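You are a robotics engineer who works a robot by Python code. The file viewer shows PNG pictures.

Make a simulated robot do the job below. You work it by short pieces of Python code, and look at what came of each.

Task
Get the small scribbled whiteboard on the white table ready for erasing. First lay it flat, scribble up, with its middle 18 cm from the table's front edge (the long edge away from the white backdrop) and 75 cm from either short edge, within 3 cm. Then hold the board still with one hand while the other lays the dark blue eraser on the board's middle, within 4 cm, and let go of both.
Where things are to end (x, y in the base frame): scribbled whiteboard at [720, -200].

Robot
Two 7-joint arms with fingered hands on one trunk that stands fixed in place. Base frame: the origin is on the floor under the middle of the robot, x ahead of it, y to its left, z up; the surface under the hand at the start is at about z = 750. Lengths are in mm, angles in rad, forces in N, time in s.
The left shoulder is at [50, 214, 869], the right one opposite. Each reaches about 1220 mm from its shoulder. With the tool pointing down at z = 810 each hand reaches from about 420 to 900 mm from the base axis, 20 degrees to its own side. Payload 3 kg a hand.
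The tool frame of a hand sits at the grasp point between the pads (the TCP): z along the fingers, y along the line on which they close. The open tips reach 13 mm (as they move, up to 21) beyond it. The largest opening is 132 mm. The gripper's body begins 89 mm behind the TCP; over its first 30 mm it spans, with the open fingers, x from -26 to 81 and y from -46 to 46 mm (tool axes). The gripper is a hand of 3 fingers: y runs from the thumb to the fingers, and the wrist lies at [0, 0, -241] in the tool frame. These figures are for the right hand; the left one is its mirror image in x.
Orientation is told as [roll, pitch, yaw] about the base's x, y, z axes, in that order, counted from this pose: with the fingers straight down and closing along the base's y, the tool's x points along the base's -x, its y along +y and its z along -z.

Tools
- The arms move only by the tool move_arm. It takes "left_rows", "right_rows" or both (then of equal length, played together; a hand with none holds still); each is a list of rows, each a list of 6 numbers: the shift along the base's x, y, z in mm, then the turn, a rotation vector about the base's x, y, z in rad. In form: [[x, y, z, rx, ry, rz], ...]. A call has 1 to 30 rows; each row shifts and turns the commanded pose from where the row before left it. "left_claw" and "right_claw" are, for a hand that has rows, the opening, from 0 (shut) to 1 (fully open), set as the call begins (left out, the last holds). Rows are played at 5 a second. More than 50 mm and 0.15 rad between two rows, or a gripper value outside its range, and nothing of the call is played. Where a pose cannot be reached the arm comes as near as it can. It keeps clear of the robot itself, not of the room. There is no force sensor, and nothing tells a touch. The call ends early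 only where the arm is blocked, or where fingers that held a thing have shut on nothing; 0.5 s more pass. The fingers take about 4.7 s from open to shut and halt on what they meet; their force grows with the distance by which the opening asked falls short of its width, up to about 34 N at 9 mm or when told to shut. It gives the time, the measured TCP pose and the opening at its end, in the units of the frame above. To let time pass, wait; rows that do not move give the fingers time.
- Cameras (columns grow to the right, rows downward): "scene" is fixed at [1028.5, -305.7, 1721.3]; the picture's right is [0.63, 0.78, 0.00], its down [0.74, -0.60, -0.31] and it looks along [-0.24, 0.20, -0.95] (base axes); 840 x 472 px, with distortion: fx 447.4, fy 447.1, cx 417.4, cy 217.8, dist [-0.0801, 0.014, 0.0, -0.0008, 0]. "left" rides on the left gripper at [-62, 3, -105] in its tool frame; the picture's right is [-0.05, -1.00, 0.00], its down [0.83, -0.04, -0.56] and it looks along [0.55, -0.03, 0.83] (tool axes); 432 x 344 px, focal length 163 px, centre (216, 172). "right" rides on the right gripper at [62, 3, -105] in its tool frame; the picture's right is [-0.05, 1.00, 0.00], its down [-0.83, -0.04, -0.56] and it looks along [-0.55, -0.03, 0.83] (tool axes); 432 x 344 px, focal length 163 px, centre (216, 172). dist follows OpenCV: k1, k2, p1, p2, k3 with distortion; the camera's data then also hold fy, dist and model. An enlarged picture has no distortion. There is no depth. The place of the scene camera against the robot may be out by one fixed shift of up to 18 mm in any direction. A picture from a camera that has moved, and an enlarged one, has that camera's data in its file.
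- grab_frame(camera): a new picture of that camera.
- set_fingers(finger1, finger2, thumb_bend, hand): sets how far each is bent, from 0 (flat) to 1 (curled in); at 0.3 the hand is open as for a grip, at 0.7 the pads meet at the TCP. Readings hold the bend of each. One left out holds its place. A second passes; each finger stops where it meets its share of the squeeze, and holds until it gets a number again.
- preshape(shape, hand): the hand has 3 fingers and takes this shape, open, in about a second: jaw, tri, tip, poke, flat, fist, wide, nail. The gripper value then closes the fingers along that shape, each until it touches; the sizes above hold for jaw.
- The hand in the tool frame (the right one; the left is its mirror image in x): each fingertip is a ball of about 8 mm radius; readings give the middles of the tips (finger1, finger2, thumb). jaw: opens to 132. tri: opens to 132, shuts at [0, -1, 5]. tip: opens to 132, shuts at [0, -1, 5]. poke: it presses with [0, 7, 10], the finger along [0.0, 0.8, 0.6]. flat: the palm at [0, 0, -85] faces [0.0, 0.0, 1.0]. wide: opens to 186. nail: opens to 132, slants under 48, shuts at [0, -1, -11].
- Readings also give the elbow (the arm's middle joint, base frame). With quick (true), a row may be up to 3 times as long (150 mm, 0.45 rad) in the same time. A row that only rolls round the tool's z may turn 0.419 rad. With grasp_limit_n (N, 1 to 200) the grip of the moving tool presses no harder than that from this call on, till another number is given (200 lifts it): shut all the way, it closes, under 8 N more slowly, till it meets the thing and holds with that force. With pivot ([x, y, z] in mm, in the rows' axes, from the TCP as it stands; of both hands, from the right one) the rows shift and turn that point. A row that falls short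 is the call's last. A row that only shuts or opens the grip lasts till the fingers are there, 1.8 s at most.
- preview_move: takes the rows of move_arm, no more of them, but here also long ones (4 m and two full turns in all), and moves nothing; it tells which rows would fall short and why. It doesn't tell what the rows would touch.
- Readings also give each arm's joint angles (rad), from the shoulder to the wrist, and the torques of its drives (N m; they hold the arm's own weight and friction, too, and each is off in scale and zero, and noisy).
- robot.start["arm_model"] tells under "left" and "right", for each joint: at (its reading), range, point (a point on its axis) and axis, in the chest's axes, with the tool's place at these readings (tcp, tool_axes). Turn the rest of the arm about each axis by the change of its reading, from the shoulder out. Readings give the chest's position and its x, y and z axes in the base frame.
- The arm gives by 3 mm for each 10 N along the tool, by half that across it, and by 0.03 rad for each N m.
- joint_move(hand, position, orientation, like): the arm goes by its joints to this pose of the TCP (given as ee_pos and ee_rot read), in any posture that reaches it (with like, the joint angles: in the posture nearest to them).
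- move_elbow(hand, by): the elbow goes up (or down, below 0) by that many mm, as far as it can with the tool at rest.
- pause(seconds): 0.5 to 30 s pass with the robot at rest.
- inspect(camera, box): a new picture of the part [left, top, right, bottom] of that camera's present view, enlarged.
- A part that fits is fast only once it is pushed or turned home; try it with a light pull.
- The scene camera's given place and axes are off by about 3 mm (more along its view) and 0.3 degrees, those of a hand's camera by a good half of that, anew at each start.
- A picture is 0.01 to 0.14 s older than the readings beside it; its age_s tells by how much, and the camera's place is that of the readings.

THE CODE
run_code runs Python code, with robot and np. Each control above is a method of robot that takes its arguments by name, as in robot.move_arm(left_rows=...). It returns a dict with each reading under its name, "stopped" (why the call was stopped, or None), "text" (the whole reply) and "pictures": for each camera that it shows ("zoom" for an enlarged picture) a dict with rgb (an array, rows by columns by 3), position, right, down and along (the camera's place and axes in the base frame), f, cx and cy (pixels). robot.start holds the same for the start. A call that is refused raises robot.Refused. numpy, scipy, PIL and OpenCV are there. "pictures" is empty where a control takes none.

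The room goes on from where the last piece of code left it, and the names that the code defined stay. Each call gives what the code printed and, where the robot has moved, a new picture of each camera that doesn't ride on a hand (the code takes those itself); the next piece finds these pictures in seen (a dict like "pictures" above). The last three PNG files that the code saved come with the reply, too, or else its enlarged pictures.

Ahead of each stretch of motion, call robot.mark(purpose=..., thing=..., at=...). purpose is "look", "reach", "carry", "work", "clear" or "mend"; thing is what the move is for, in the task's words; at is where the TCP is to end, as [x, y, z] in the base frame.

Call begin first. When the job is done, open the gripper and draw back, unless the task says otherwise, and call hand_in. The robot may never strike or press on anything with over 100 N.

Request:
begin()

```text
The code runs in /workdir/runs/start0.
t: 0.0
left_ee_pos: [604.6, 178.0, 998.3]
left_ee_rot: [0.001, 0.0, -0.171]
left_grip_width: 132.0
left_shape: jaw
left_bend: [0.3, 0.3, 0.3]
left_fingertips: [[-11.5, 73.6, 5.3], [12.1, 74.3, 4.4], [0.2, -74.8, 4.3]]
left_joint angles: [-0.007, 0.148, -0.049, 0.349, 0.093, 0.433, 1.424]
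left_joint torques: [1.44, -22.74, 1.85, -5.79, -0.09, -0.01, -0.09]
left_elbow: [378.4, 181.2, 1397.3]
right_ee_pos: [537.5, -328.3, 1044.6]
right_ee_rot: [0.0, -0.002, -0.17]
right_grip_width: 131.8
right_shape: jaw
right_bend: [0.3, 0.3, 0.3]
right_fingertips: [[12.5, 73.8, 4.6], [-11.8, 74.7, 5.7], [0.0, -75.9, 4.7]]
right_joint angles: [-0.091, 0.077, 0.274, 0.363, -0.539, 0.48, -1.37]
right_joint torques: [-0.88, -8.44, -3.63, -3.8, -0.14, 0.03, -0.11]
right_elbow: [301.7, -337.7, 1416.6]
chest position: [0.7, -0.1, 954.6]
chest axes: [[1.0, 0.0, 0.0], [0.0, 1.0, 0.0], [0.0, 0.0, 1.0]]
at 0 s; pictures: scene
```

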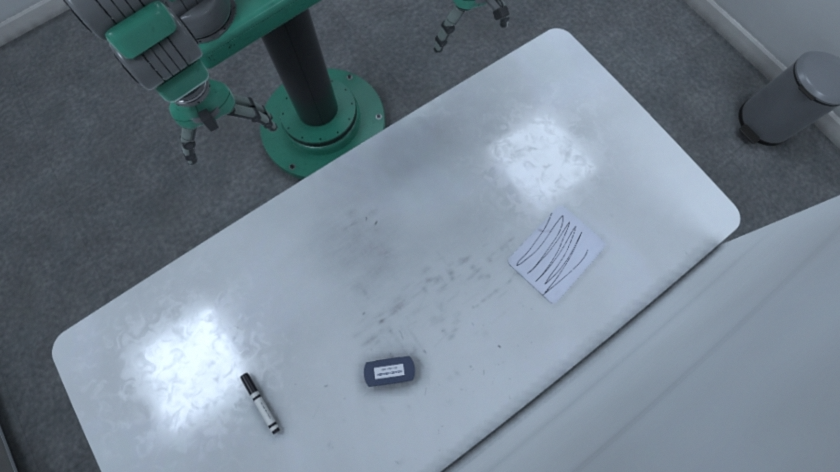

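```python
import cv2, json
from PIL import Image
st=robot.start
print(st.keys())
P=st['pictures']['scene']
print({k:v for k,v in P.items() if k!='rgb'})
print(st['arm_model'])
z1=robot.inspect(camera='scene',box=[490,190,630,320])
z2=robot.inspect(camera='scene',box=[340,335,440,410])
Image.fromarray(z1['pictures']['zoom']['rgb']).save('z1.png')
Image.fromarray(z2['pictures']['zoom']['rgb']).save('z2.png')
print({k:v for k,v in z1['pictures']['zoom'].items() if k!='rgb'}, z1['pictures']['zoom']['rgb'].shape)
Image.fromarray(P['rgb']).resize((1680,944),Image.LANCZOS).save('s.png')
```

```text
dict_keys(['stopped', 'text', 't', 'left_ee_pos', 'left_ee_rot', 'left_grip_width', 'left_shape', 'left_bend', 'left_fingertips', 'left_joint angles', 'left_joint torques', 'left_elbow', 'right_ee_pos', 'right_ee_rot', 'right_grip_width', 'right_shape', 'right_bend', 'right_fingertips', 'right_joint angles', 'right_joint torques', 'right_elbow', 'chest position', 'chest axes', 'pictures', 'arm_model'])
{'position': array([1028.5, -305.7, 1721.3]), 'right': array([0.6314, 0.7755, 0.    ]), 'down': array([ 0.7373, -0.6003, -0.3099]), 'along': array([-0.2403,  0.1956, -0.9508]), 'f': 447.4, 'cx': 417.4, 'cy': 217.8, 'fy': 447.1, 'dist': array([-0.0801,  0.014 ,  0.    , -0.0008,  0.    ]), 'model': 'radial', 'age_s': 0.037}
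{'left': {'at': [-0.0075, 0.14853, -0.04939, 0.34907, 0.09233, 0.43284, 1.42454], 'range': [[-2.46091, 2.46091], [-0.41888, 0.64577], [-0.62832, 0.62832], [-0.29671, 0.64577], [-2.86234, 2.86234], [-0.68068, 0.68068], [-3.00197, 3.00197]], 'point': [[50.0, 213.7, -85.0], [83.4, 213.5, 147.4], [148.6, 209.3, 284.0], [379.2, 183.6, 441.6], [452.1, 181.8, 421.2], [604.6, 177.9, 285.8], [604.6, 177.9, 225.8]], 'axis': [[0.0, 0.0, 1.0], [0.0224, 2.9999, 0.0], [-1.8046, 0.0135, 0.8621], [0.1997, 3.9791, 0.3559], [-0.9629, 0.0243, 0.2688], [0.0757, 2.999, 0.0003], [-0.0002, -0.0001, 1.0]], 'slides': [False, False, False, False, False, False, False], 'tcp': [604.6, 178.0, 44.4], 'tool_axes': [[-0.9853, 0.1706, -0.0001], [0.1706, 0.9853, 0.0001], [0.0002, 0.0001, -1.0]]}, 'right': {'at': [-0.09076, 0.07645, 0.27471, 0.36355, -0.53843, 0.48031, -1.36991], 'range': [[-2.46091, 2.46091], [-0.41888, 0.64577], [-0.62832, 0.62832], [-0.29671, 0.64577], [-2.86234, 2.86234], [-0.68068, 0.68068], [-3.00197, 3.00197]], 'point': [[50.0, -213.8, -85.0], [67.3, -212.2, 150.4], [102.8, -229.6, 295.2], [300.2, -336.5, 460.1], [375.3, -334.3, 450.3], [537.2, -329.5, 331.3], [537.2, -329.5, 271.3]], 'axis': [[0.0, 0.0, -1.0], [-0.2717, 2.9877, 0.0], [1.9396, 0.1764, -0.4547], [0.164, 3.4402, 2.0343], [0.9912, 0.0292, -0.1292], [-0.0882, 2.9987, 0.0002], [0.0, 0.0001, -1.0]], 'slides': [False, False, False, False, False, False, False], 'tcp': [537.2, -329.5, 90.0], 'tool_axes': [[-0.9853, 0.1706, 0.0], [0.1706, 0.9853, 0.0001], [0.0, 0.0001, -1.0]]}}
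{'position': array([1028.5, -305.7, 1721.3]), 'right': array([0.6314, 0.7755, 0.    ]), 'down': array([ 0.7373, -0.6003, -0.3099]), 'along': array([-0.2403,  0.1956, -0.9508]), 'f': 1596.1, 'cx': -98.4, 'cy': 101.0, 'age_s': 0.037} (475, 840, 3)
at 0 s; pictures: z1.png, z2.png, s.png
```

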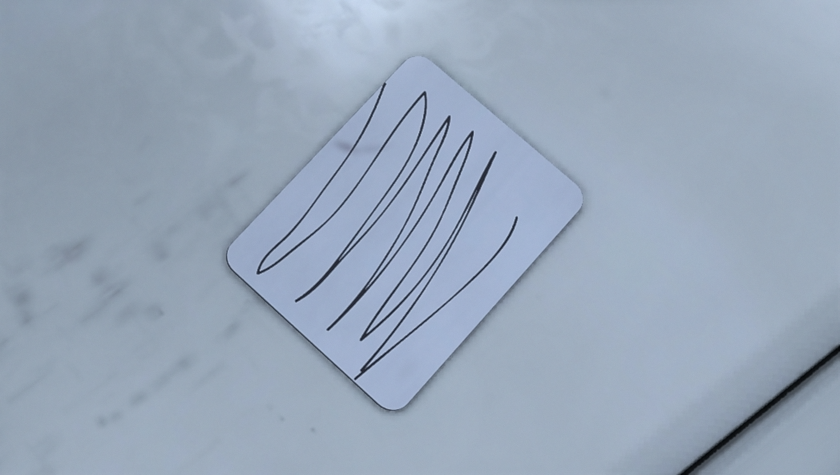

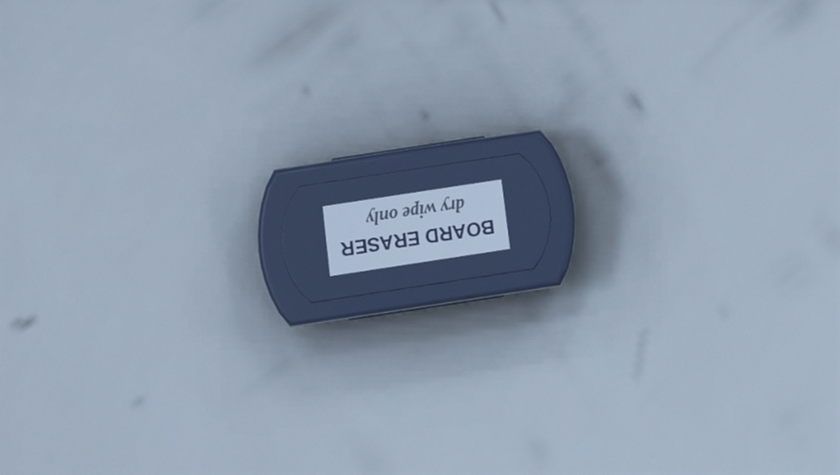

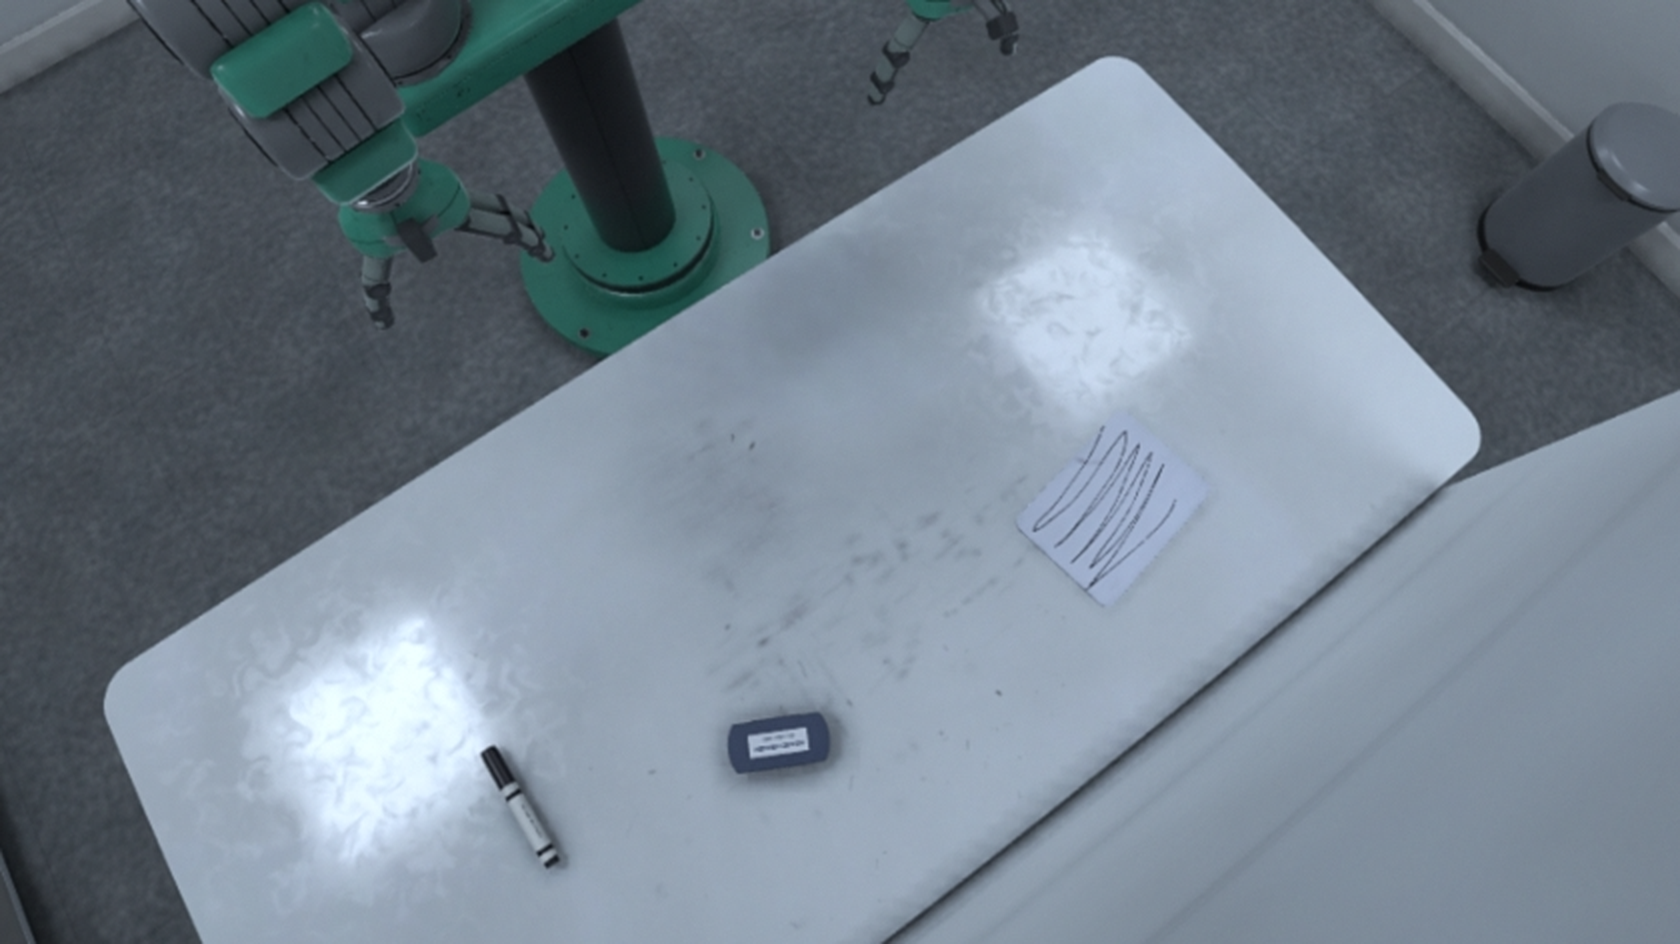

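```python
def ray(P,u,v):
    if 'dist' in P and P.get('dist') is not None:
        K=np.array([[P['f'],0,P['cx']],[0,P.get('fy',P['f']),P['cy']],[0,0,1]])
        x,y=cv2.undistortPoints(np.array([[[u,v]]],float),K,np.array(P['dist']))[0,0]
    else:
        x=(u-P['cx'])/P['f']; y=(v-P['cy'])/P['f']
    d=np.array(P['along'])+x*np.array(P['right'])+y*np.array(P['down'])
    return np.array(P['position']),d/np.linalg.norm(d)
def onz(P,u,v,z=750):
    o,d=ray(P,u,v); return o+d*(z-o[2])/d[2]
def proj(P,X):
    d=np.array(X,float)-P['position']; c=np.array([d@P['right'],d@P['down'],d@P['along']])
    if 'dist' in P and P.get('dist') is not None:
        K=np.array([[P['f'],0,P['cx']],[0,P.get('fy',P['f']),P['cy']],[0,0,1]])
        return cv2.projectPoints(c[None],np.zeros(3),np.zeros(3),K,np.array(P['dist']))[0][0,0]
    return np.array([P['cx']+P['f']*c[0]/c[2],P['cy']+P['f']*c[1]/c[2]])
np.set_printoptions(precision=3,suppress=True)
Z1=z1['pictures']['zoom'];Z2=z2['pictures']['zoom']
for n,p in dict(a=(417,48),b=(590,199),c=(395,418),d=(220,257)).items(): print(n,onz(Z1,*p,753))
for p in [(275,170),(541,131),(562,284),(291,325),(259,245),(576,205)]: print('er',onz(Z2,*p,780))
for p in [(65,331),(200,244),(400,120),(545,32),(572,34),(735,205),(730,237),(445,470),(52,355),(100,470)]: print('table',p,onz(P,*p))
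print('marker',onz(P,245,375,760),onz(P,276,432,760))
L=robot.grab_frame(camera='left')['pictures']['left'];R=robot.grab_frame(camera='right')['pictures']['right']
Image.fromarray(L['rgb']).resize((1296,1032),Image.LANCZOS).save('l.png')
Image.fromarray(R['rgb']).resize((1296,1032),Image.LANCZOS).save('r.png')
for Q in (L,R): print({k:v for k,v in Q.items() if k!='rgb'})
```

```text
a [965.805 174.02  753.   ]
b [1105.672  186.739  753.   ]
c [1125.41   -3.35  753.  ]
d [986.769 -17.872 753.   ]
er [ 963.45  -385.672  780.   ]
er [1008.948 -310.477  780.   ]
er [1050.047 -334.842  780.   ]
er [1004.579 -410.329  780.   ]
er [ 978.652 -403.685  780.   ]
er [1034.112 -316.076  780.   ]
table (65, 331) [ 495.259 -877.187  750.   ]
table (200, 244) [ 518.777 -530.066  750.   ]
table (400, 120) [558.847  21.288 750.   ]
table (545, 32) [590.854 496.151 750.   ]
table (572, 34) [641.195 550.295 750.   ]
table (735, 205) [1240.334  507.102  750.   ]
table (730, 237) [1282.653  432.764  750.   ]
table (445, 470) [1223.327 -393.89   750.   ]
table (52, 355) [ 523.553 -925.153  750.   ]
table (100, 470) [ 794.494 -946.849  750.   ]
marker [ 825.866 -599.889  760.   ] [ 956.689 -611.432  760.   ]
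{'position': array([ 666.6,  171.1, 1103.1]), 'right': array([-0.12 , -0.993, -0.   ]), 'down': array([-0.826,  0.099,  0.556]), 'along': array([-0.552,  0.067, -0.831]), 'f': 163.4, 'cx': 216.0, 'cy': 172.0, 'age_s': 0.037}
{'position': array([ 477.4, -315.8, 1148.4]), 'right': array([ 0.223,  0.975, -0.   ]), 'down': array([ 0.811, -0.185,  0.555]), 'along': array([ 0.541, -0.124, -0.832]), 'f': 163.4, 'cx': 216.0, 'cy': 172.0, 'age_s': 0.038}
at 0 s; pictures: l.png, r.png
```

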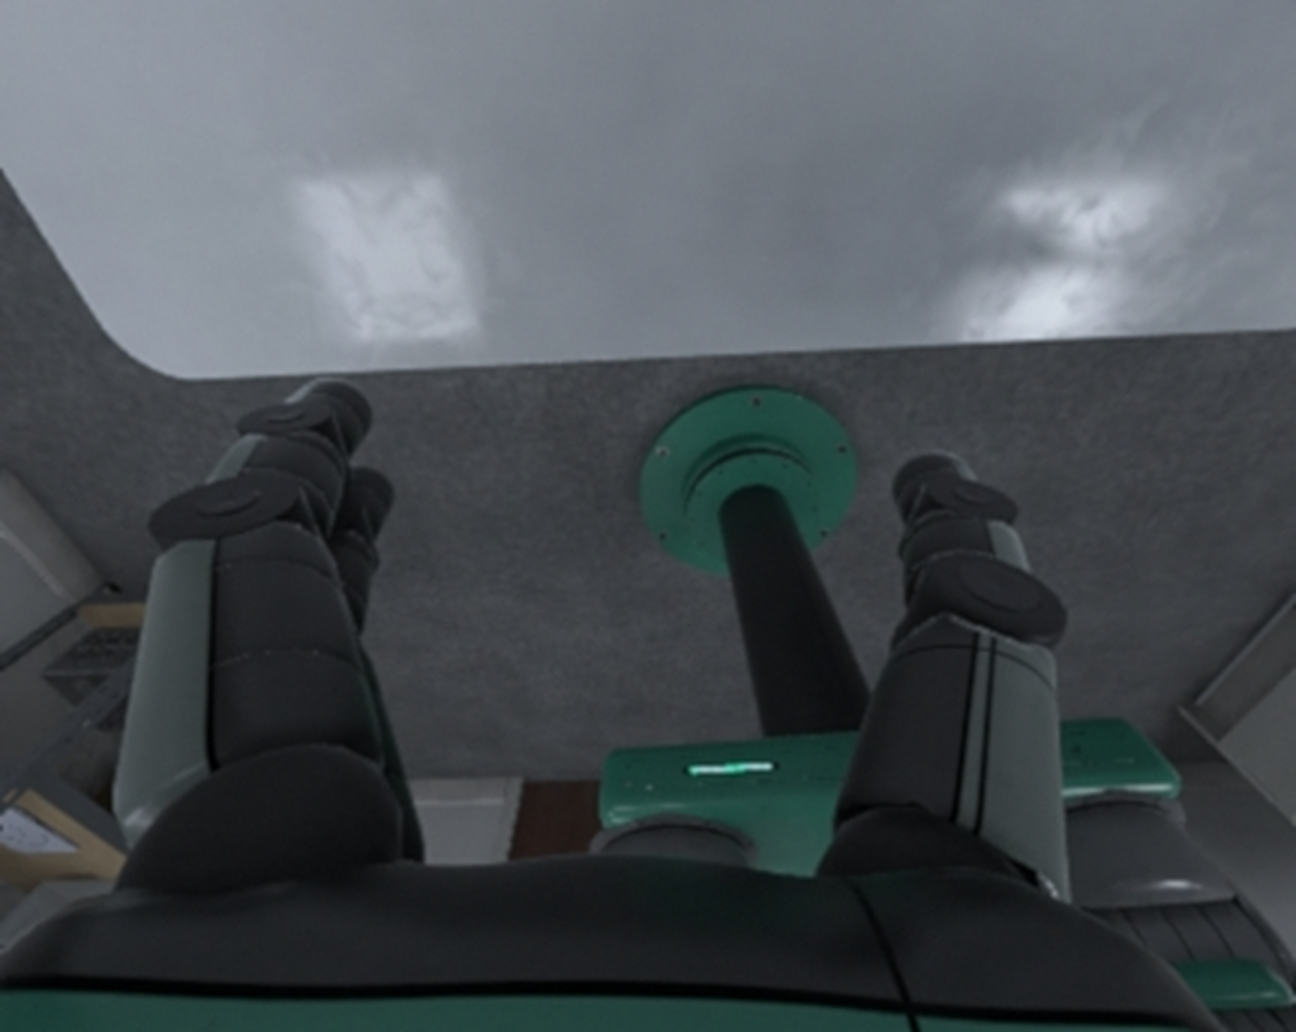

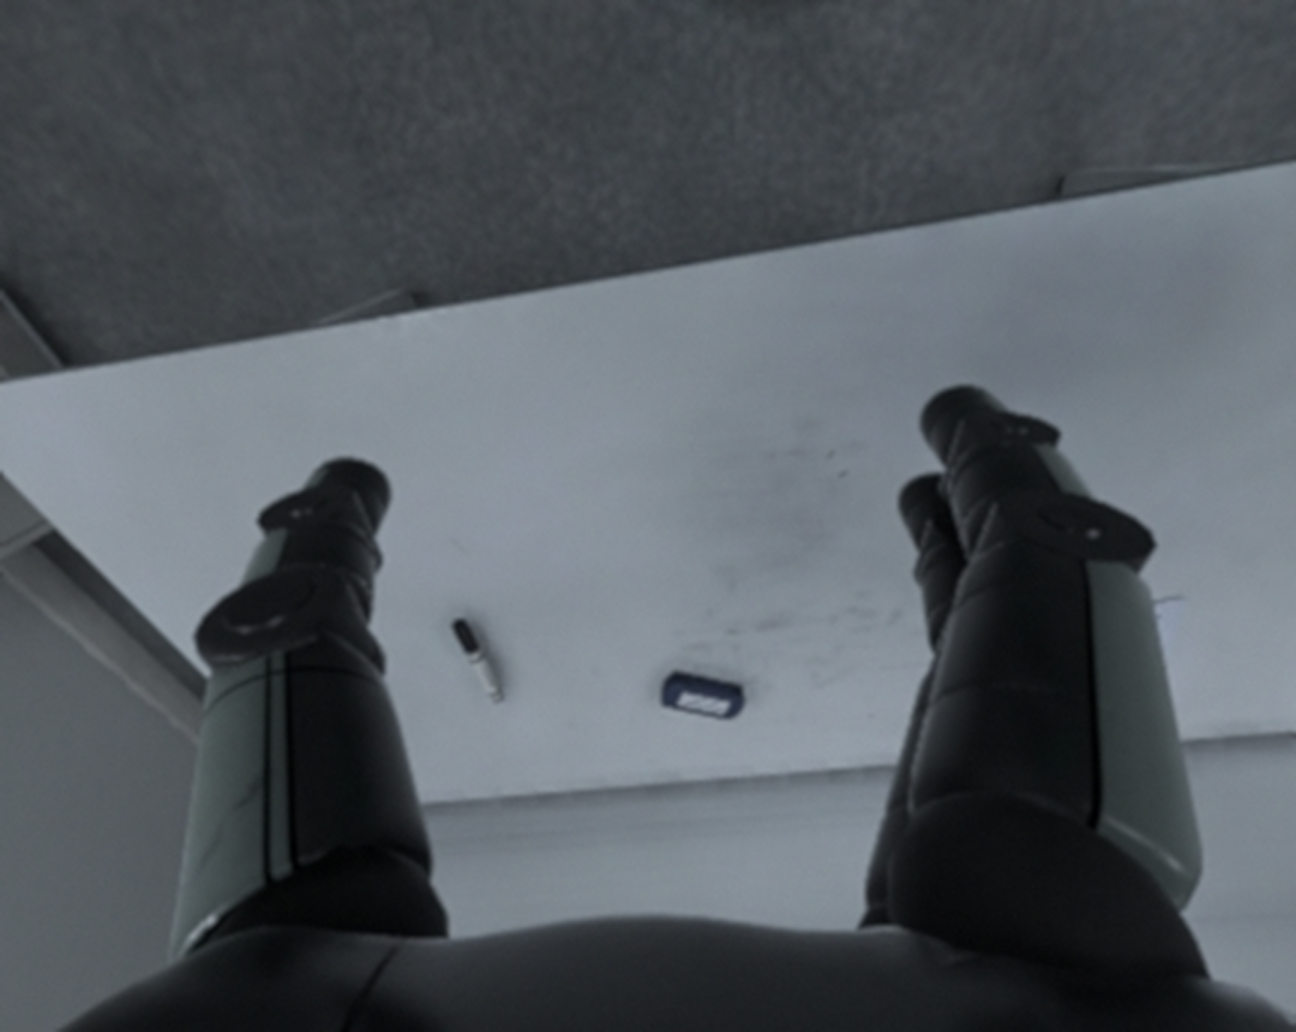

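```python
def zoom(cam,box,name=None):
    Z=robot.inspect(camera=cam,box=box)['pictures']['zoom']
    if name: Image.fromarray(Z['rgb']).save(name)
    return Z
ZR1=zoom('right',[210,210,260,250],'a.png')
ZR2=zoom('right',[130,130,310,250],'b.png')
ZS1=zoom('scene',[160,80,300,175],'c.png')
print(ZR1['rgb'].shape,ZR1['f'],ZR2['f'])
```

```text
(344, 432, 3) 1405.5 392.2
at 0 s; pictures: a.png, b.png, c.png
```

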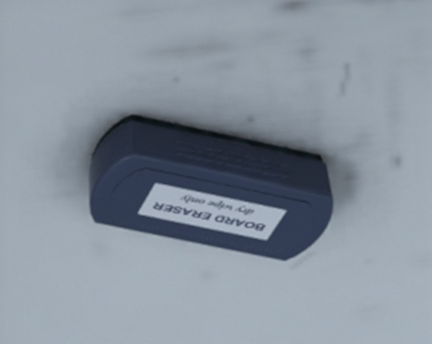

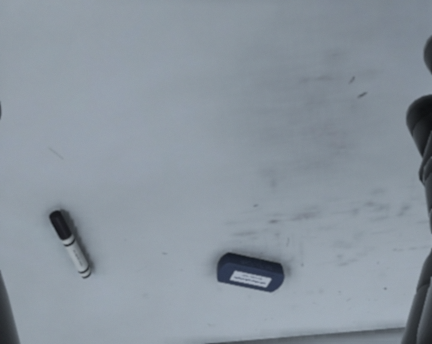

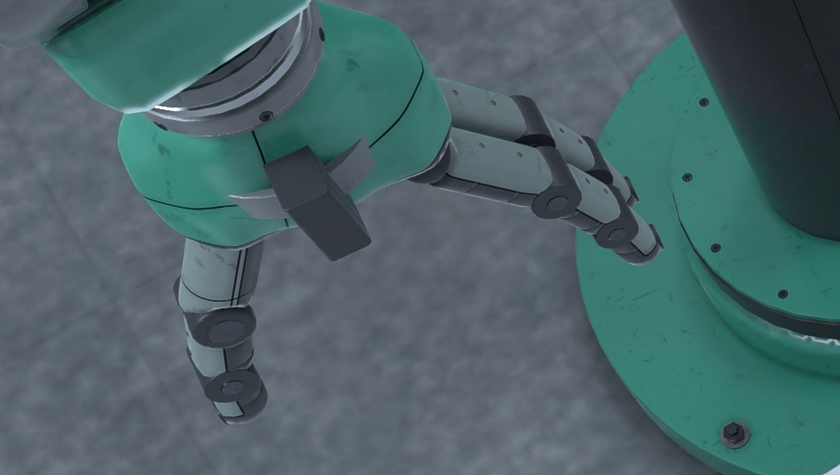

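```python
ZS2=zoom('scene',[420,0,530,62],'a.png')
ZS3=zoom('scene',[500,250,570,310],'b.png')
ZS4=zoom('scene',[320,180,420,250],'c.png')
```

```text
at 0 s; pictures: a.png, b.png, c.png
```

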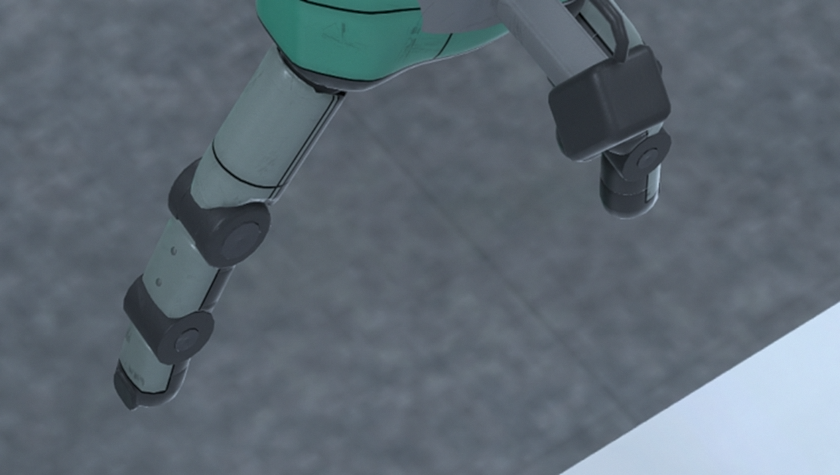

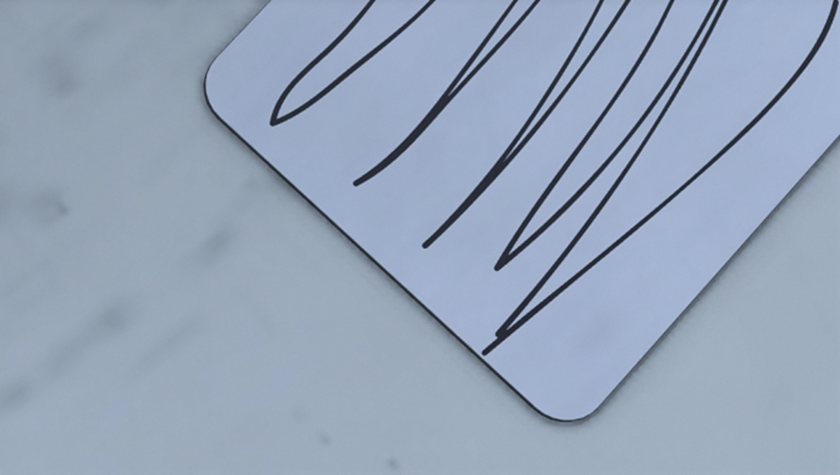

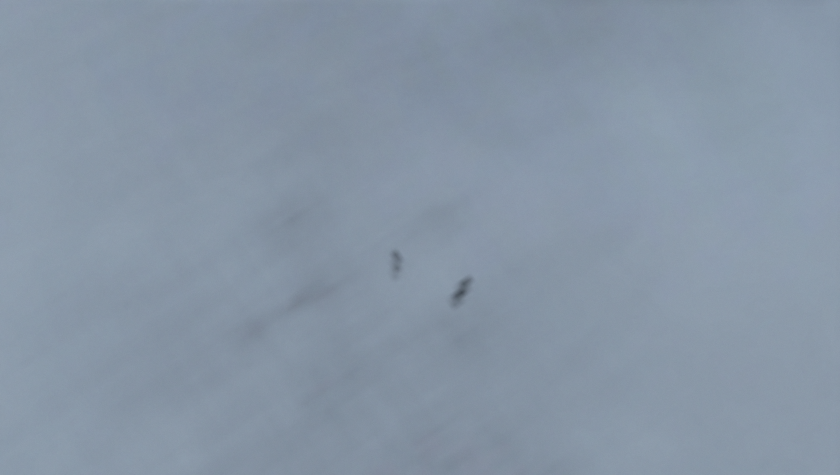

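```python
from scipy.spatial.transform import Rotation as Rot, Slerp
from scipy.optimize import least_squares
R0=np.diag([-1.,1,-1])
def Rtool(rpy): return Rot.from_euler('xyz',rpy).as_matrix()@R0
def rpy_of(Rm): return Rot.from_matrix(Rm@R0.T).as_euler('xyz')
def tips(s,h): return np.array(s[h+'_ee_pos'])+np.array(s[h+'_fingertips'])@Rtool(s[h+'_ee_rot']).T
def tri(*obs):
    A=np.zeros((3,3));b=np.zeros(3);rs=[]
    for Q,u,v in obs:
        o,d=ray(Q,u,v);M=np.eye(3)-np.outer(d,d);A+=M;b+=M@o;rs.append((o,M))
    X=np.linalg.solve(A,b);return X,[round(float(np.linalg.norm(M@(X-o))),1) for o,M in rs]
print('right tips',[proj(ZS1,t) for t in tips(st,'right')])
print('left tips',[proj(ZS2,t) for t in tips(st,'left')])
print('px/mm',ZS1['f']/850,ZS2['f']/900)
print(tri((ZS4,461,291),(ZR2,362,95)), onz(ZS4,461,291),onz(ZR2,362,95))
print(tri((ZS4,397,262),(ZR2,352,79)), onz(ZS4,397,262),onz(ZR2,352,79))
for a,b in [((323,207),(155,183)),((501,180),(287,209)),((510,248),(267,240)),((330,276),(137,214))]:
    print('label',tri((Z2,*a),(ZR1,*b)))
print('bottom corners',onz(ZR1,132,115),onz(ZR1,320,154))
for p in [(0,381),(600,281),(1290,161)]: print('R edge',onz(R,p[0]/3,p[1]/3))
for p in [(200,378),(700,356),(1290,329),(5,175),(100,325)]: print('L edge',onz(L,p[0]/3,p[1]/3))
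```

```text
right tips [array([594.912, 178.919]), array([624.931, 230.893]), array([215.382, 390.008])]
left tips [array([630.72, 164.58]), array([587.689, 101.692]), array([149.636, 348.65 ])]
px/mm 2.511411764705882 3.574888888888889
(array([ 732.481, -187.66 ,  747.306]), [1.1, 1.1]) [ 733.016 -186.88   750.   ] [ 730.864 -189.661  750.   ]
(array([ 709.969, -197.978,  745.349]), [1.1, 1.1]) [ 711.214 -197.396  750.   ] [ 707.387 -200.458  750.   ]
label (array([ 981.97 , -384.027,  774.731]), [3.2, 3.2])
label (array([1012.468, -332.835,  774.418]), [2.5, 2.5])
label (array([1030.777, -343.932,  775.43 ]), [2.7, 2.7])
label (array([1000.288, -395.239,  775.258]), [3.2, 3.2])
bottom corners [ 967.496 -393.052  750.   ] [1011.712 -317.165  750.   ]
R edge [ 486.562 -867.102  750.   ]
R edge [ 524.725 -363.242  750.   ]
R edge [556.83   99.572 750.   ]
L edge [591.543 509.476 750.   ]
L edge [563.808 146.381 750.   ]
L edge [ 533.558 -258.952  750.   ]
L edge [718.669 548.2   750.   ]
L edge [634.154 554.757 750.   ]
at 0 s; pictures: none, as the robot has not moved
```

```python
ims=[];ZT={}
for nm,t in [('rt',tips(st,'right')[2]),('rf',tips(st,'right')[1]),('lt',tips(st,'left')[2]),('lf',tips(st,'left')[0])]:
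    u,v=proj(P,t); u=int(u);v=int(max(v,20))
    Z=zoom('scene',[u-35,v-20,u+35,v+20]);ZT[nm]=(Z,t)
    im=Z['rgb'].copy();p=proj(Z,t)
    r=8*Z['f']/((t-Z['position'])@Z['along'])
    cv2.circle(im,tuple(int(a) for a in p),int(r),(255,0,0),1);print(nm,p,r,im.shape)
    ims.append(im[:472])
Image.fromarray(np.vstack([np.hstack(ims[:2]),np.hstack(ims[2:])])).save('a.png')
```

```text
rt [430.277 243.486] 53.51483757911547 (475, 840, 3)
rf [423.659 248.739] 53.05018927268792 (475, 840, 3)
lt [425.618 241.041] 46.41003254455236 (475, 840, 3)
lf [417.75  242.246] 43.86717476898802 (475, 840, 3)
at 0 s; pictures: a.png
```

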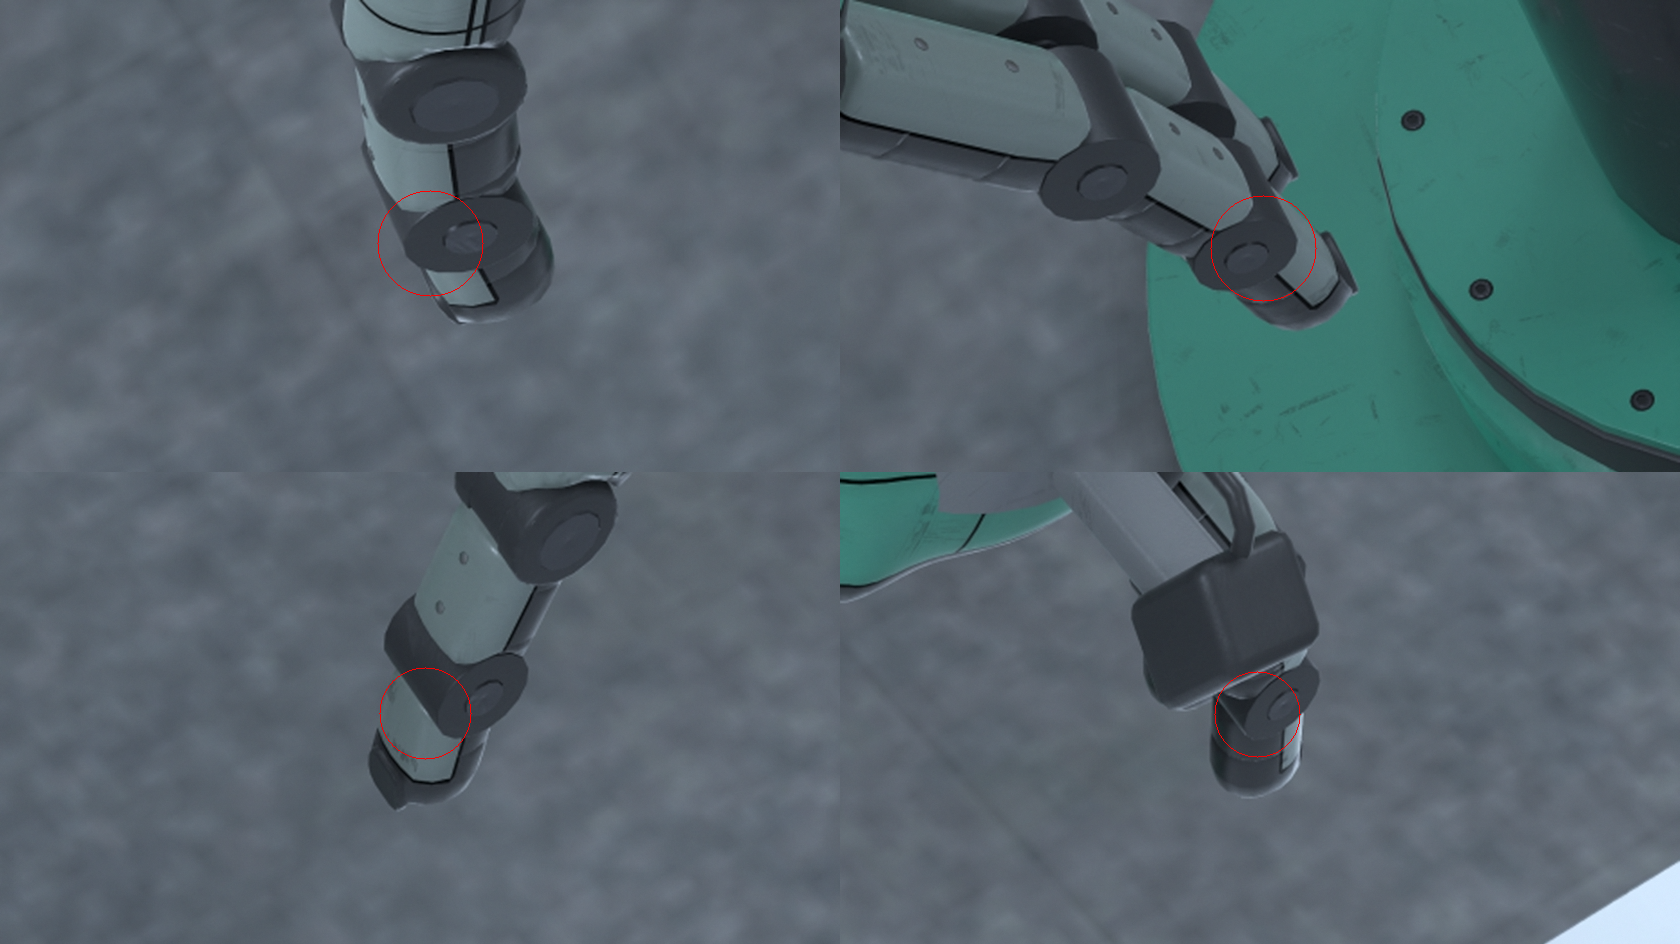

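```python
tipobs={'rt':(494,264),'rf':(1298-840,271),'lt':(428,752-472),'lf':(1256-840,751-472)}
def adj(Q,s,w=np.zeros(3)):
    Q=dict(Q);Rm=Rot.from_rotvec(w).as_matrix();Q['position']=Q['position']+s
    for k in('right','down','along'):Q[k]=Rm@Q[k]
    return Q
feat=[((ZS4,461,291),(ZR2,362,95),0),((ZS4,397,262),(ZR2,352,79),0)]+[((Z2,*a),(ZR1,*b),1) for a,b in [((323,207),(155,183)),((501,180),(287,209)),((510,248),(267,240)),((330,276),(137,214))]]
def res(x):
    s,w,s2,w2,zt,ze=x[:3],x[3:6],x[6:9],x[9:12],x[12],x[13];r=[]
    for k,(Z,t) in ZT.items():
        o,d=ray(adj(Z,s,w),*tipobs[k]);r+=list(np.cross(d,t-o)/1.0)
    for a,b,k in feat:
        z=ze if k else zt
        r+=list((onz(adj(a[0],s,w),*a[1:],z)-onz(adj(b[0],s2,w2),*b[1:],z))[:2]/1.2)
    return np.r_[r,s/10,w/0.004,s2/1.5,w2/0.002,(zt-750)/10]
sol=least_squares(res,np.r_[np.zeros(12),750,778],x_scale='jac');print(sol.x,sol.cost,np.sqrt(np.diag(np.linalg.inv(sol.jac.T@sol.jac))))
SS,SW=sol.x[:3],sol.x[3:6]
def sc(Q):return adj(Q,SS,SW)
bc=np.array([onz(sc(Z1),*p,753) for p in [(417,48),(590,199),(395,418),(220,257)]]);print(bc,bc.mean(0))
ec=np.array([onz(sc(Z2),*p,sol.x[13]) for p in [(275,170),(541,131),(562,284),(291,325)]]);print(ec,ec.mean(0))
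for p in [(65,331),(200,244),(400,120),(545,32),(572,34),(735,205),(52,355),(100,470)]: print('table',p,onz(sc(P),*p))
AM=st['arm_model'];CH=np.array([0,0,954.3])
def fk(h,q,full=False):
    m=AM[h];Rm=np.eye(3);t=np.zeros(3);pts=[]
    for i in range(7):
        a=np.array(m['axis'][i]);a=a/np.linalg.norm(a);p=np.array(m['point'][i])
        pts.append(Rm@p+t+CH)
        Ri=Rot.from_rotvec(np.array(m['axis'][i])*(q[i]-m['at'][i])).as_matrix()
        t=t+Rm@(p-Ri@p);Rm=Rm@Ri
    pos=Rm@np.array(m['tcp'])+t+CH;T=Rm@np.array(m['tool_axes']).T
    return (pos,T,pts) if full else (pos,T)
def ik(h,pos,T,q0=None,marg=0.0):
    m=AM[h];rg=np.array(m['range']);q0=np.array(m['at']) if q0 is None else np.array(q0)
    def f(q):
        p,Rm=fk(h,q);return np.r_[(p-pos),300*Rot.from_matrix(Rm@T.T).as_rotvec(),0.5*(q-q0)]
    s=least_squares(f,np.clip(q0,rg[:,0]+marg+1e-6,rg[:,1]-marg-1e-6),bounds=(rg[:,0]+marg,rg[:,1]-marg))
    return s.x,np.linalg.norm(s.fun[:6])
for x in (950,1000,1040,1080,1120):
  for pit in (0,-.2,-.35,-.5,-.7):
    q,e=ik('left',np.array([x,85,765]),Rtool([0,pit,-0.0]));print(x,pit,round(e,1),q)
```

```text
[  2.279  -2.728  13.041  -0.001   0.001  -0.      0.251   0.708  -0.242
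   0.001   0.      0.001 750.102 774.205] 3.3856451378378627 [3.069 2.903 2.459 0.003 0.004 0.002 1.424 1.074 1.439 0.002 0.002 0.002
 2.575 2.587]
[[ 966.202  176.714  753.   ]
 [1107.889  189.498  753.   ]
 [1127.877   -3.004  753.   ]
 [ 987.415  -17.65   753.   ]] [1047.346   86.389  753.   ]
[[ 963.322 -390.856  774.205]
 [1009.749 -314.149  774.205]
 [1051.668 -339.005  774.205]
 [1005.279 -416.012  774.205]] [1007.505 -365.005  774.205]
table (65, 331) [ 488.587 -889.067  750.   ]
table (200, 244) [ 512.662 -536.807  750.   ]
table (400, 120) [553.621  22.21  750.   ]
table (545, 32) [586.324 503.184 750.   ]
table (572, 34) [637.378 557.944 750.   ]
table (735, 205) [1244.217  513.582  750.   ]
table (52, 355) [ 517.284 -937.742  750.   ]
table (100, 470) [ 792.248 -959.59   750.   ]
950 0 149.1 [-0.123  0.453 -0.01   0.002  0.004  0.493  1.713]
950 -0.2 114.8 [-0.13   0.459 -0.012  0.002 -0.024  0.448  1.723]
950 -0.35 90.4 [-0.135  0.464 -0.014  0.002 -0.05   0.411  1.735]
950 -0.5 67.7 [-0.141  0.472 -0.017  0.002 -0.081  0.371  1.754]
950 -0.7 41.1 [-0.151  0.484 -0.021  0.003 -0.139  0.312  1.798]
1000 0 188.9 [-0.116  0.453 -0.01   0.002  0.004  0.469  1.706]
1000 -0.2 155.5 [-0.122  0.459 -0.012  0.002 -0.022  0.424  1.714]
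1000 -0.35 132.0 [-0.126  0.465 -0.014  0.002 -0.045  0.388  1.724]
1000 -0.5 110.3 [-0.131  0.472 -0.016  0.002 -0.073  0.35   1.741]
1000 -0.7 85.1 [-0.138  0.484 -0.02   0.003 -0.123  0.294  1.777]
1040 0 221.2 [-0.11   0.454 -0.01   0.002  0.004  0.451  1.701]
1040 -0.2 188.5 [-0.115  0.46  -0.012  0.002 -0.021  0.407  1.707]
1040 -0.35 165.7 [-0.119  0.466 -0.014  0.002 -0.042  0.372  1.717]
1040 -0.5 144.8 [-0.123  0.473 -0.016  0.002 -0.068  0.335  1.731]
1040 -0.7 120.8 [-0.129  0.483 -0.019  0.003 -0.112  0.281  1.762]
1080 0 253.8 [-0.105  0.454 -0.01   0.002  0.004  0.434  1.696]
1080 -0.2 222.0 [-0.11   0.461 -0.012  0.002 -0.02   0.391  1.702]
1080 -0.35 199.9 [-0.113  0.466 -0.013  0.002 -0.039  0.357  1.71 ]
1080 -0.5 179.8 [-0.117  0.473 -0.015  0.002 -0.063  0.321  1.722]
1080 -0.7 156.9 [-0.121  0.483 -0.018  0.003 -0.102  0.27   1.749]
1120 0 286.7 [-0.101  0.455 -0.01   0.002  0.004  0.417  1.691]
1120 -0.2 255.8 [-0.105  0.461 -0.012  0.002 -0.018  0.375  1.696]
1120 -0.35 234.5 [-0.108  0.466 -0.013  0.002 -0.037  0.342  1.703]
1120 -0.5 215.1 [-0.111  0.473 -0.015  0.002 -0.058  0.308  1.714]
1120 -0.7 193.2 [-0.114  0.482 -0.017  0.002 -0.094  0.26   1.737]
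at 0 s; pictures: none, as the robot has not moved
```

```python
S=st
def cur(h,s=None):
    s=s or S;return np.array(s[h+'_ee_pos'],float),Rtool(s[h+'_ee_rot'])
def row(p0,T0,p1,T1): return [float(a) for a in np.r_[np.array(p1)-p0,Rot.from_matrix(T1@T0.T).as_rotvec()]]
def prev(h,*poses):
    p,T=cur(h);rows=[]
    for p1,T1 in poses:
        rows.append(row(p,T,p1,T1));p,T=np.array(p1,float),T1
    return robot.preview_move(**{h+'_rows':rows})
r=prev('left',([1000,85,765],Rtool([0,-0.8,0])));print(r)
for x in (950,1000,1040,1080):
  for pit in (-.5,-.8,-1.0,-1.2):
    print(x,pit,prev('left',([x,85,765],Rtool([0,pit,0])))['text'])
```

```text
{'stopped': None, 'text': 'every row is in reach\nleft fingertips at the last pose, as now bent (base frame): [[1012.0, 159.0, 770.0], [995.0, 159.0, 753.0], [1003.0, 10.0, 762.0]]', 'every row is in reach': '', 'left fingertips at the last pose, as now bent (base frame)': [[1012.0, 159.0, 770.0], [995.0, 159.0, 753.0], [1003.0, 10.0, 762.0]], 'pictures': {}}
950 -0.5 every row is in reach
left fingertips at the last pose, as now bent (base frame): [[963.0, 159.0, 766.0], [942.0, 159.0, 755.0], [952.0, 10.0, 761.0]]
950 -0.8 every row is in reach
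left fingertips at the last pose, as now bent (base frame): [[962.0, 159.0, 770.0], [945.0, 159.0, 753.0], [953.0, 10.0, 762.0]]
950 -1.0 every row is in reach
left fingertips at the last pose, as now bent (base frame): [[961.0, 159.0, 772.0], [948.0, 159.0, 752.0], [953.0, 10.0, 763.0]]
950 -1.2 every row is in reach
left fingertips at the last pose, as now bent (base frame): [[959.0, 159.0, 774.0], [950.0, 159.0, 752.0], [954.0, 10.0, 763.0]]
1000 -0.5 left hand would fall short: row 1 (row 1: the arm can't take that pose from this posture; short by 15.0 mm and 0.017 rad; no clear posture reaches the last pose from here; it does with the tool turned by [0.157, -0.192, 0.087] rad about the base axes)
left fingertips at the last pose, as now bent (base frame): [[1013.0, 159.0, 766.0], [992.0, 159.0, 755.0], [1002.0, 10.0, 761.0]]
1000 -0.8 every row is in reach
left fingertips at the last pose, as now bent (base frame): [[1012.0, 159.0, 770.0], [995.0, 159.0, 753.0], [1003.0, 10.0, 762.0]]
1000 -1.0 every row is in reach
left fingertips at the last pose, as now bent (base frame): [[1011.0, 159.0, 772.0], [998.0, 159.0, 752.0], [1003.0, 10.0, 763.0]]
1000 -1.2 every row is in reach
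left fingertips at the last pose, as now bent (base frame): [[1009.0, 159.0, 774.0], [1000.0, 159.0, 752.0], [1004.0, 10.0, 763.0]]
1040 -0.5 left hand would fall short: row 1 (row 1: the arm can't take that pose from this posture; short by 80.0 mm and 0.087 rad; no clear posture reaches the last pose from here; it does with the tool turned by [0.0, -0.262, 0.0] rad about the base axes)
left fingertips at the last pose, as now bent (base frame): [[1053.0, 159.0, 766.0], [1032.0, 159.0, 755.0], [1042.0, 10.0, 761.0]]
1040 -0.8 every row is in reach
left fingertips at the last pose, as now bent (base frame): [[1052.0, 159.0, 770.0], [1035.0, 159.0, 753.0], [1043.0, 10.0, 762.0]]
1040 -1.0 every row is in reach
left fingertips at the last pose, as now bent (base frame): [[1051.0, 159.0, 772.0], [1038.0, 159.0, 752.0], [1043.0, 10.0, 763.0]]
1040 -1.2 every row is in reach
left fingertips at the last pose, as now bent (base frame): [[1049.0, 159.0, 774.0], [1040.0, 159.0, 752.0], [1044.0, 10.0, 763.0]]
1080 -0.5 left hand would fall short: row 1 (row 1: the arm can't take that pose from this posture; short by 140.0 mm and 0.122 rad; no clear posture reaches the last pose from here; it does with the tool turned by [0.0, -0.524, 0.0] rad about the base axes)
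left fingertips at the last pose, as now bent (base frame): [[1093.0, 159.0, 766.0], [1072.0, 159.0, 755.0], [1082.0, 10.0, 761.0]]
1080 -0.8 left hand would fall short: row 1 (row 1: the arm can't take that pose from this posture; short by 36.0 mm and 0.052 rad; no clear posture reaches the last pose from here; it does with the tool turned by [0.0, -0.262, 0.0] rad about the base axes)
left fingertips at the last pose, as now bent (base frame): [[1092.0, 159.0, 770.0], [1075.0, 159.0, 753.0], [1083.0, 10.0, 762.0]]
1080 -1.0 every row is in reach
left fingertips at the last pose, as now bent (base frame): [[1091.0, 159.0, 772.0], [1078.0, 159.0, 752.0], [1083.0, 10.0, 763.0]]
1080 -1.2 every row is in reach
left fingertips at the last pose, as now bent (base frame): [[1089.0, 159.0, 774.0], [1080.0, 159.0, 752.0], [1084.0, 10.0, 763.0]]
at 0 s; pictures: scene
```

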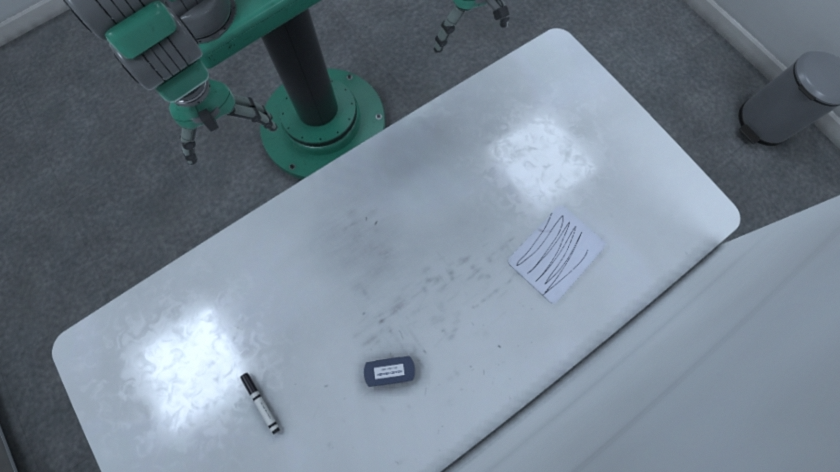

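```python
ims=[];ZH={}
for h,Q in (('left',L),('right',R)):
  for i,t in enumerate(tips(st,h)):
    u,v=proj(Q,t);u=int(u);v=int(v)
    Z=zoom(h,[u-36,v-29,u+36,v+29]);ZH[h,i]=Z
    im=Z['rgb'].copy();im=(255*(im/255.)**0.55).astype(np.uint8);p=proj(Z,t)
    cv2.circle(im,tuple(int(a) for a in p),3,(255,0,0),1)
    T=Rtool(st[h+'_ee_rot']);sg=-1 if i==2 else 1
    for dx in(-5,5):
        cv2.circle(im,tuple(int(a) for a in proj(Z,t+T@np.array([dx,sg*7,7]))),3,(255,255,0),1)
    ims.append(im)
Image.fromarray(np.vstack([np.hstack(ims[:3]),np.hstack(ims[3:])])).save('a.png')
Z=ZT['lt'][0]
Image.fromarray((255*(Z['rgb'][150:360,330:560]/255.)**0.6).astype(np.uint8)).resize((920,840),Image.LANCZOS).save('b.png')
Z=ZT['rf'][0]
Image.fromarray((255*(Z['rgb'][100:350,330:560]/255.)**0.6).astype(np.uint8)).resize((920,1000),Image.LANCZOS).save('c.png')
```

```text
at 0 s; pictures: a.png, b.png, c.png
```

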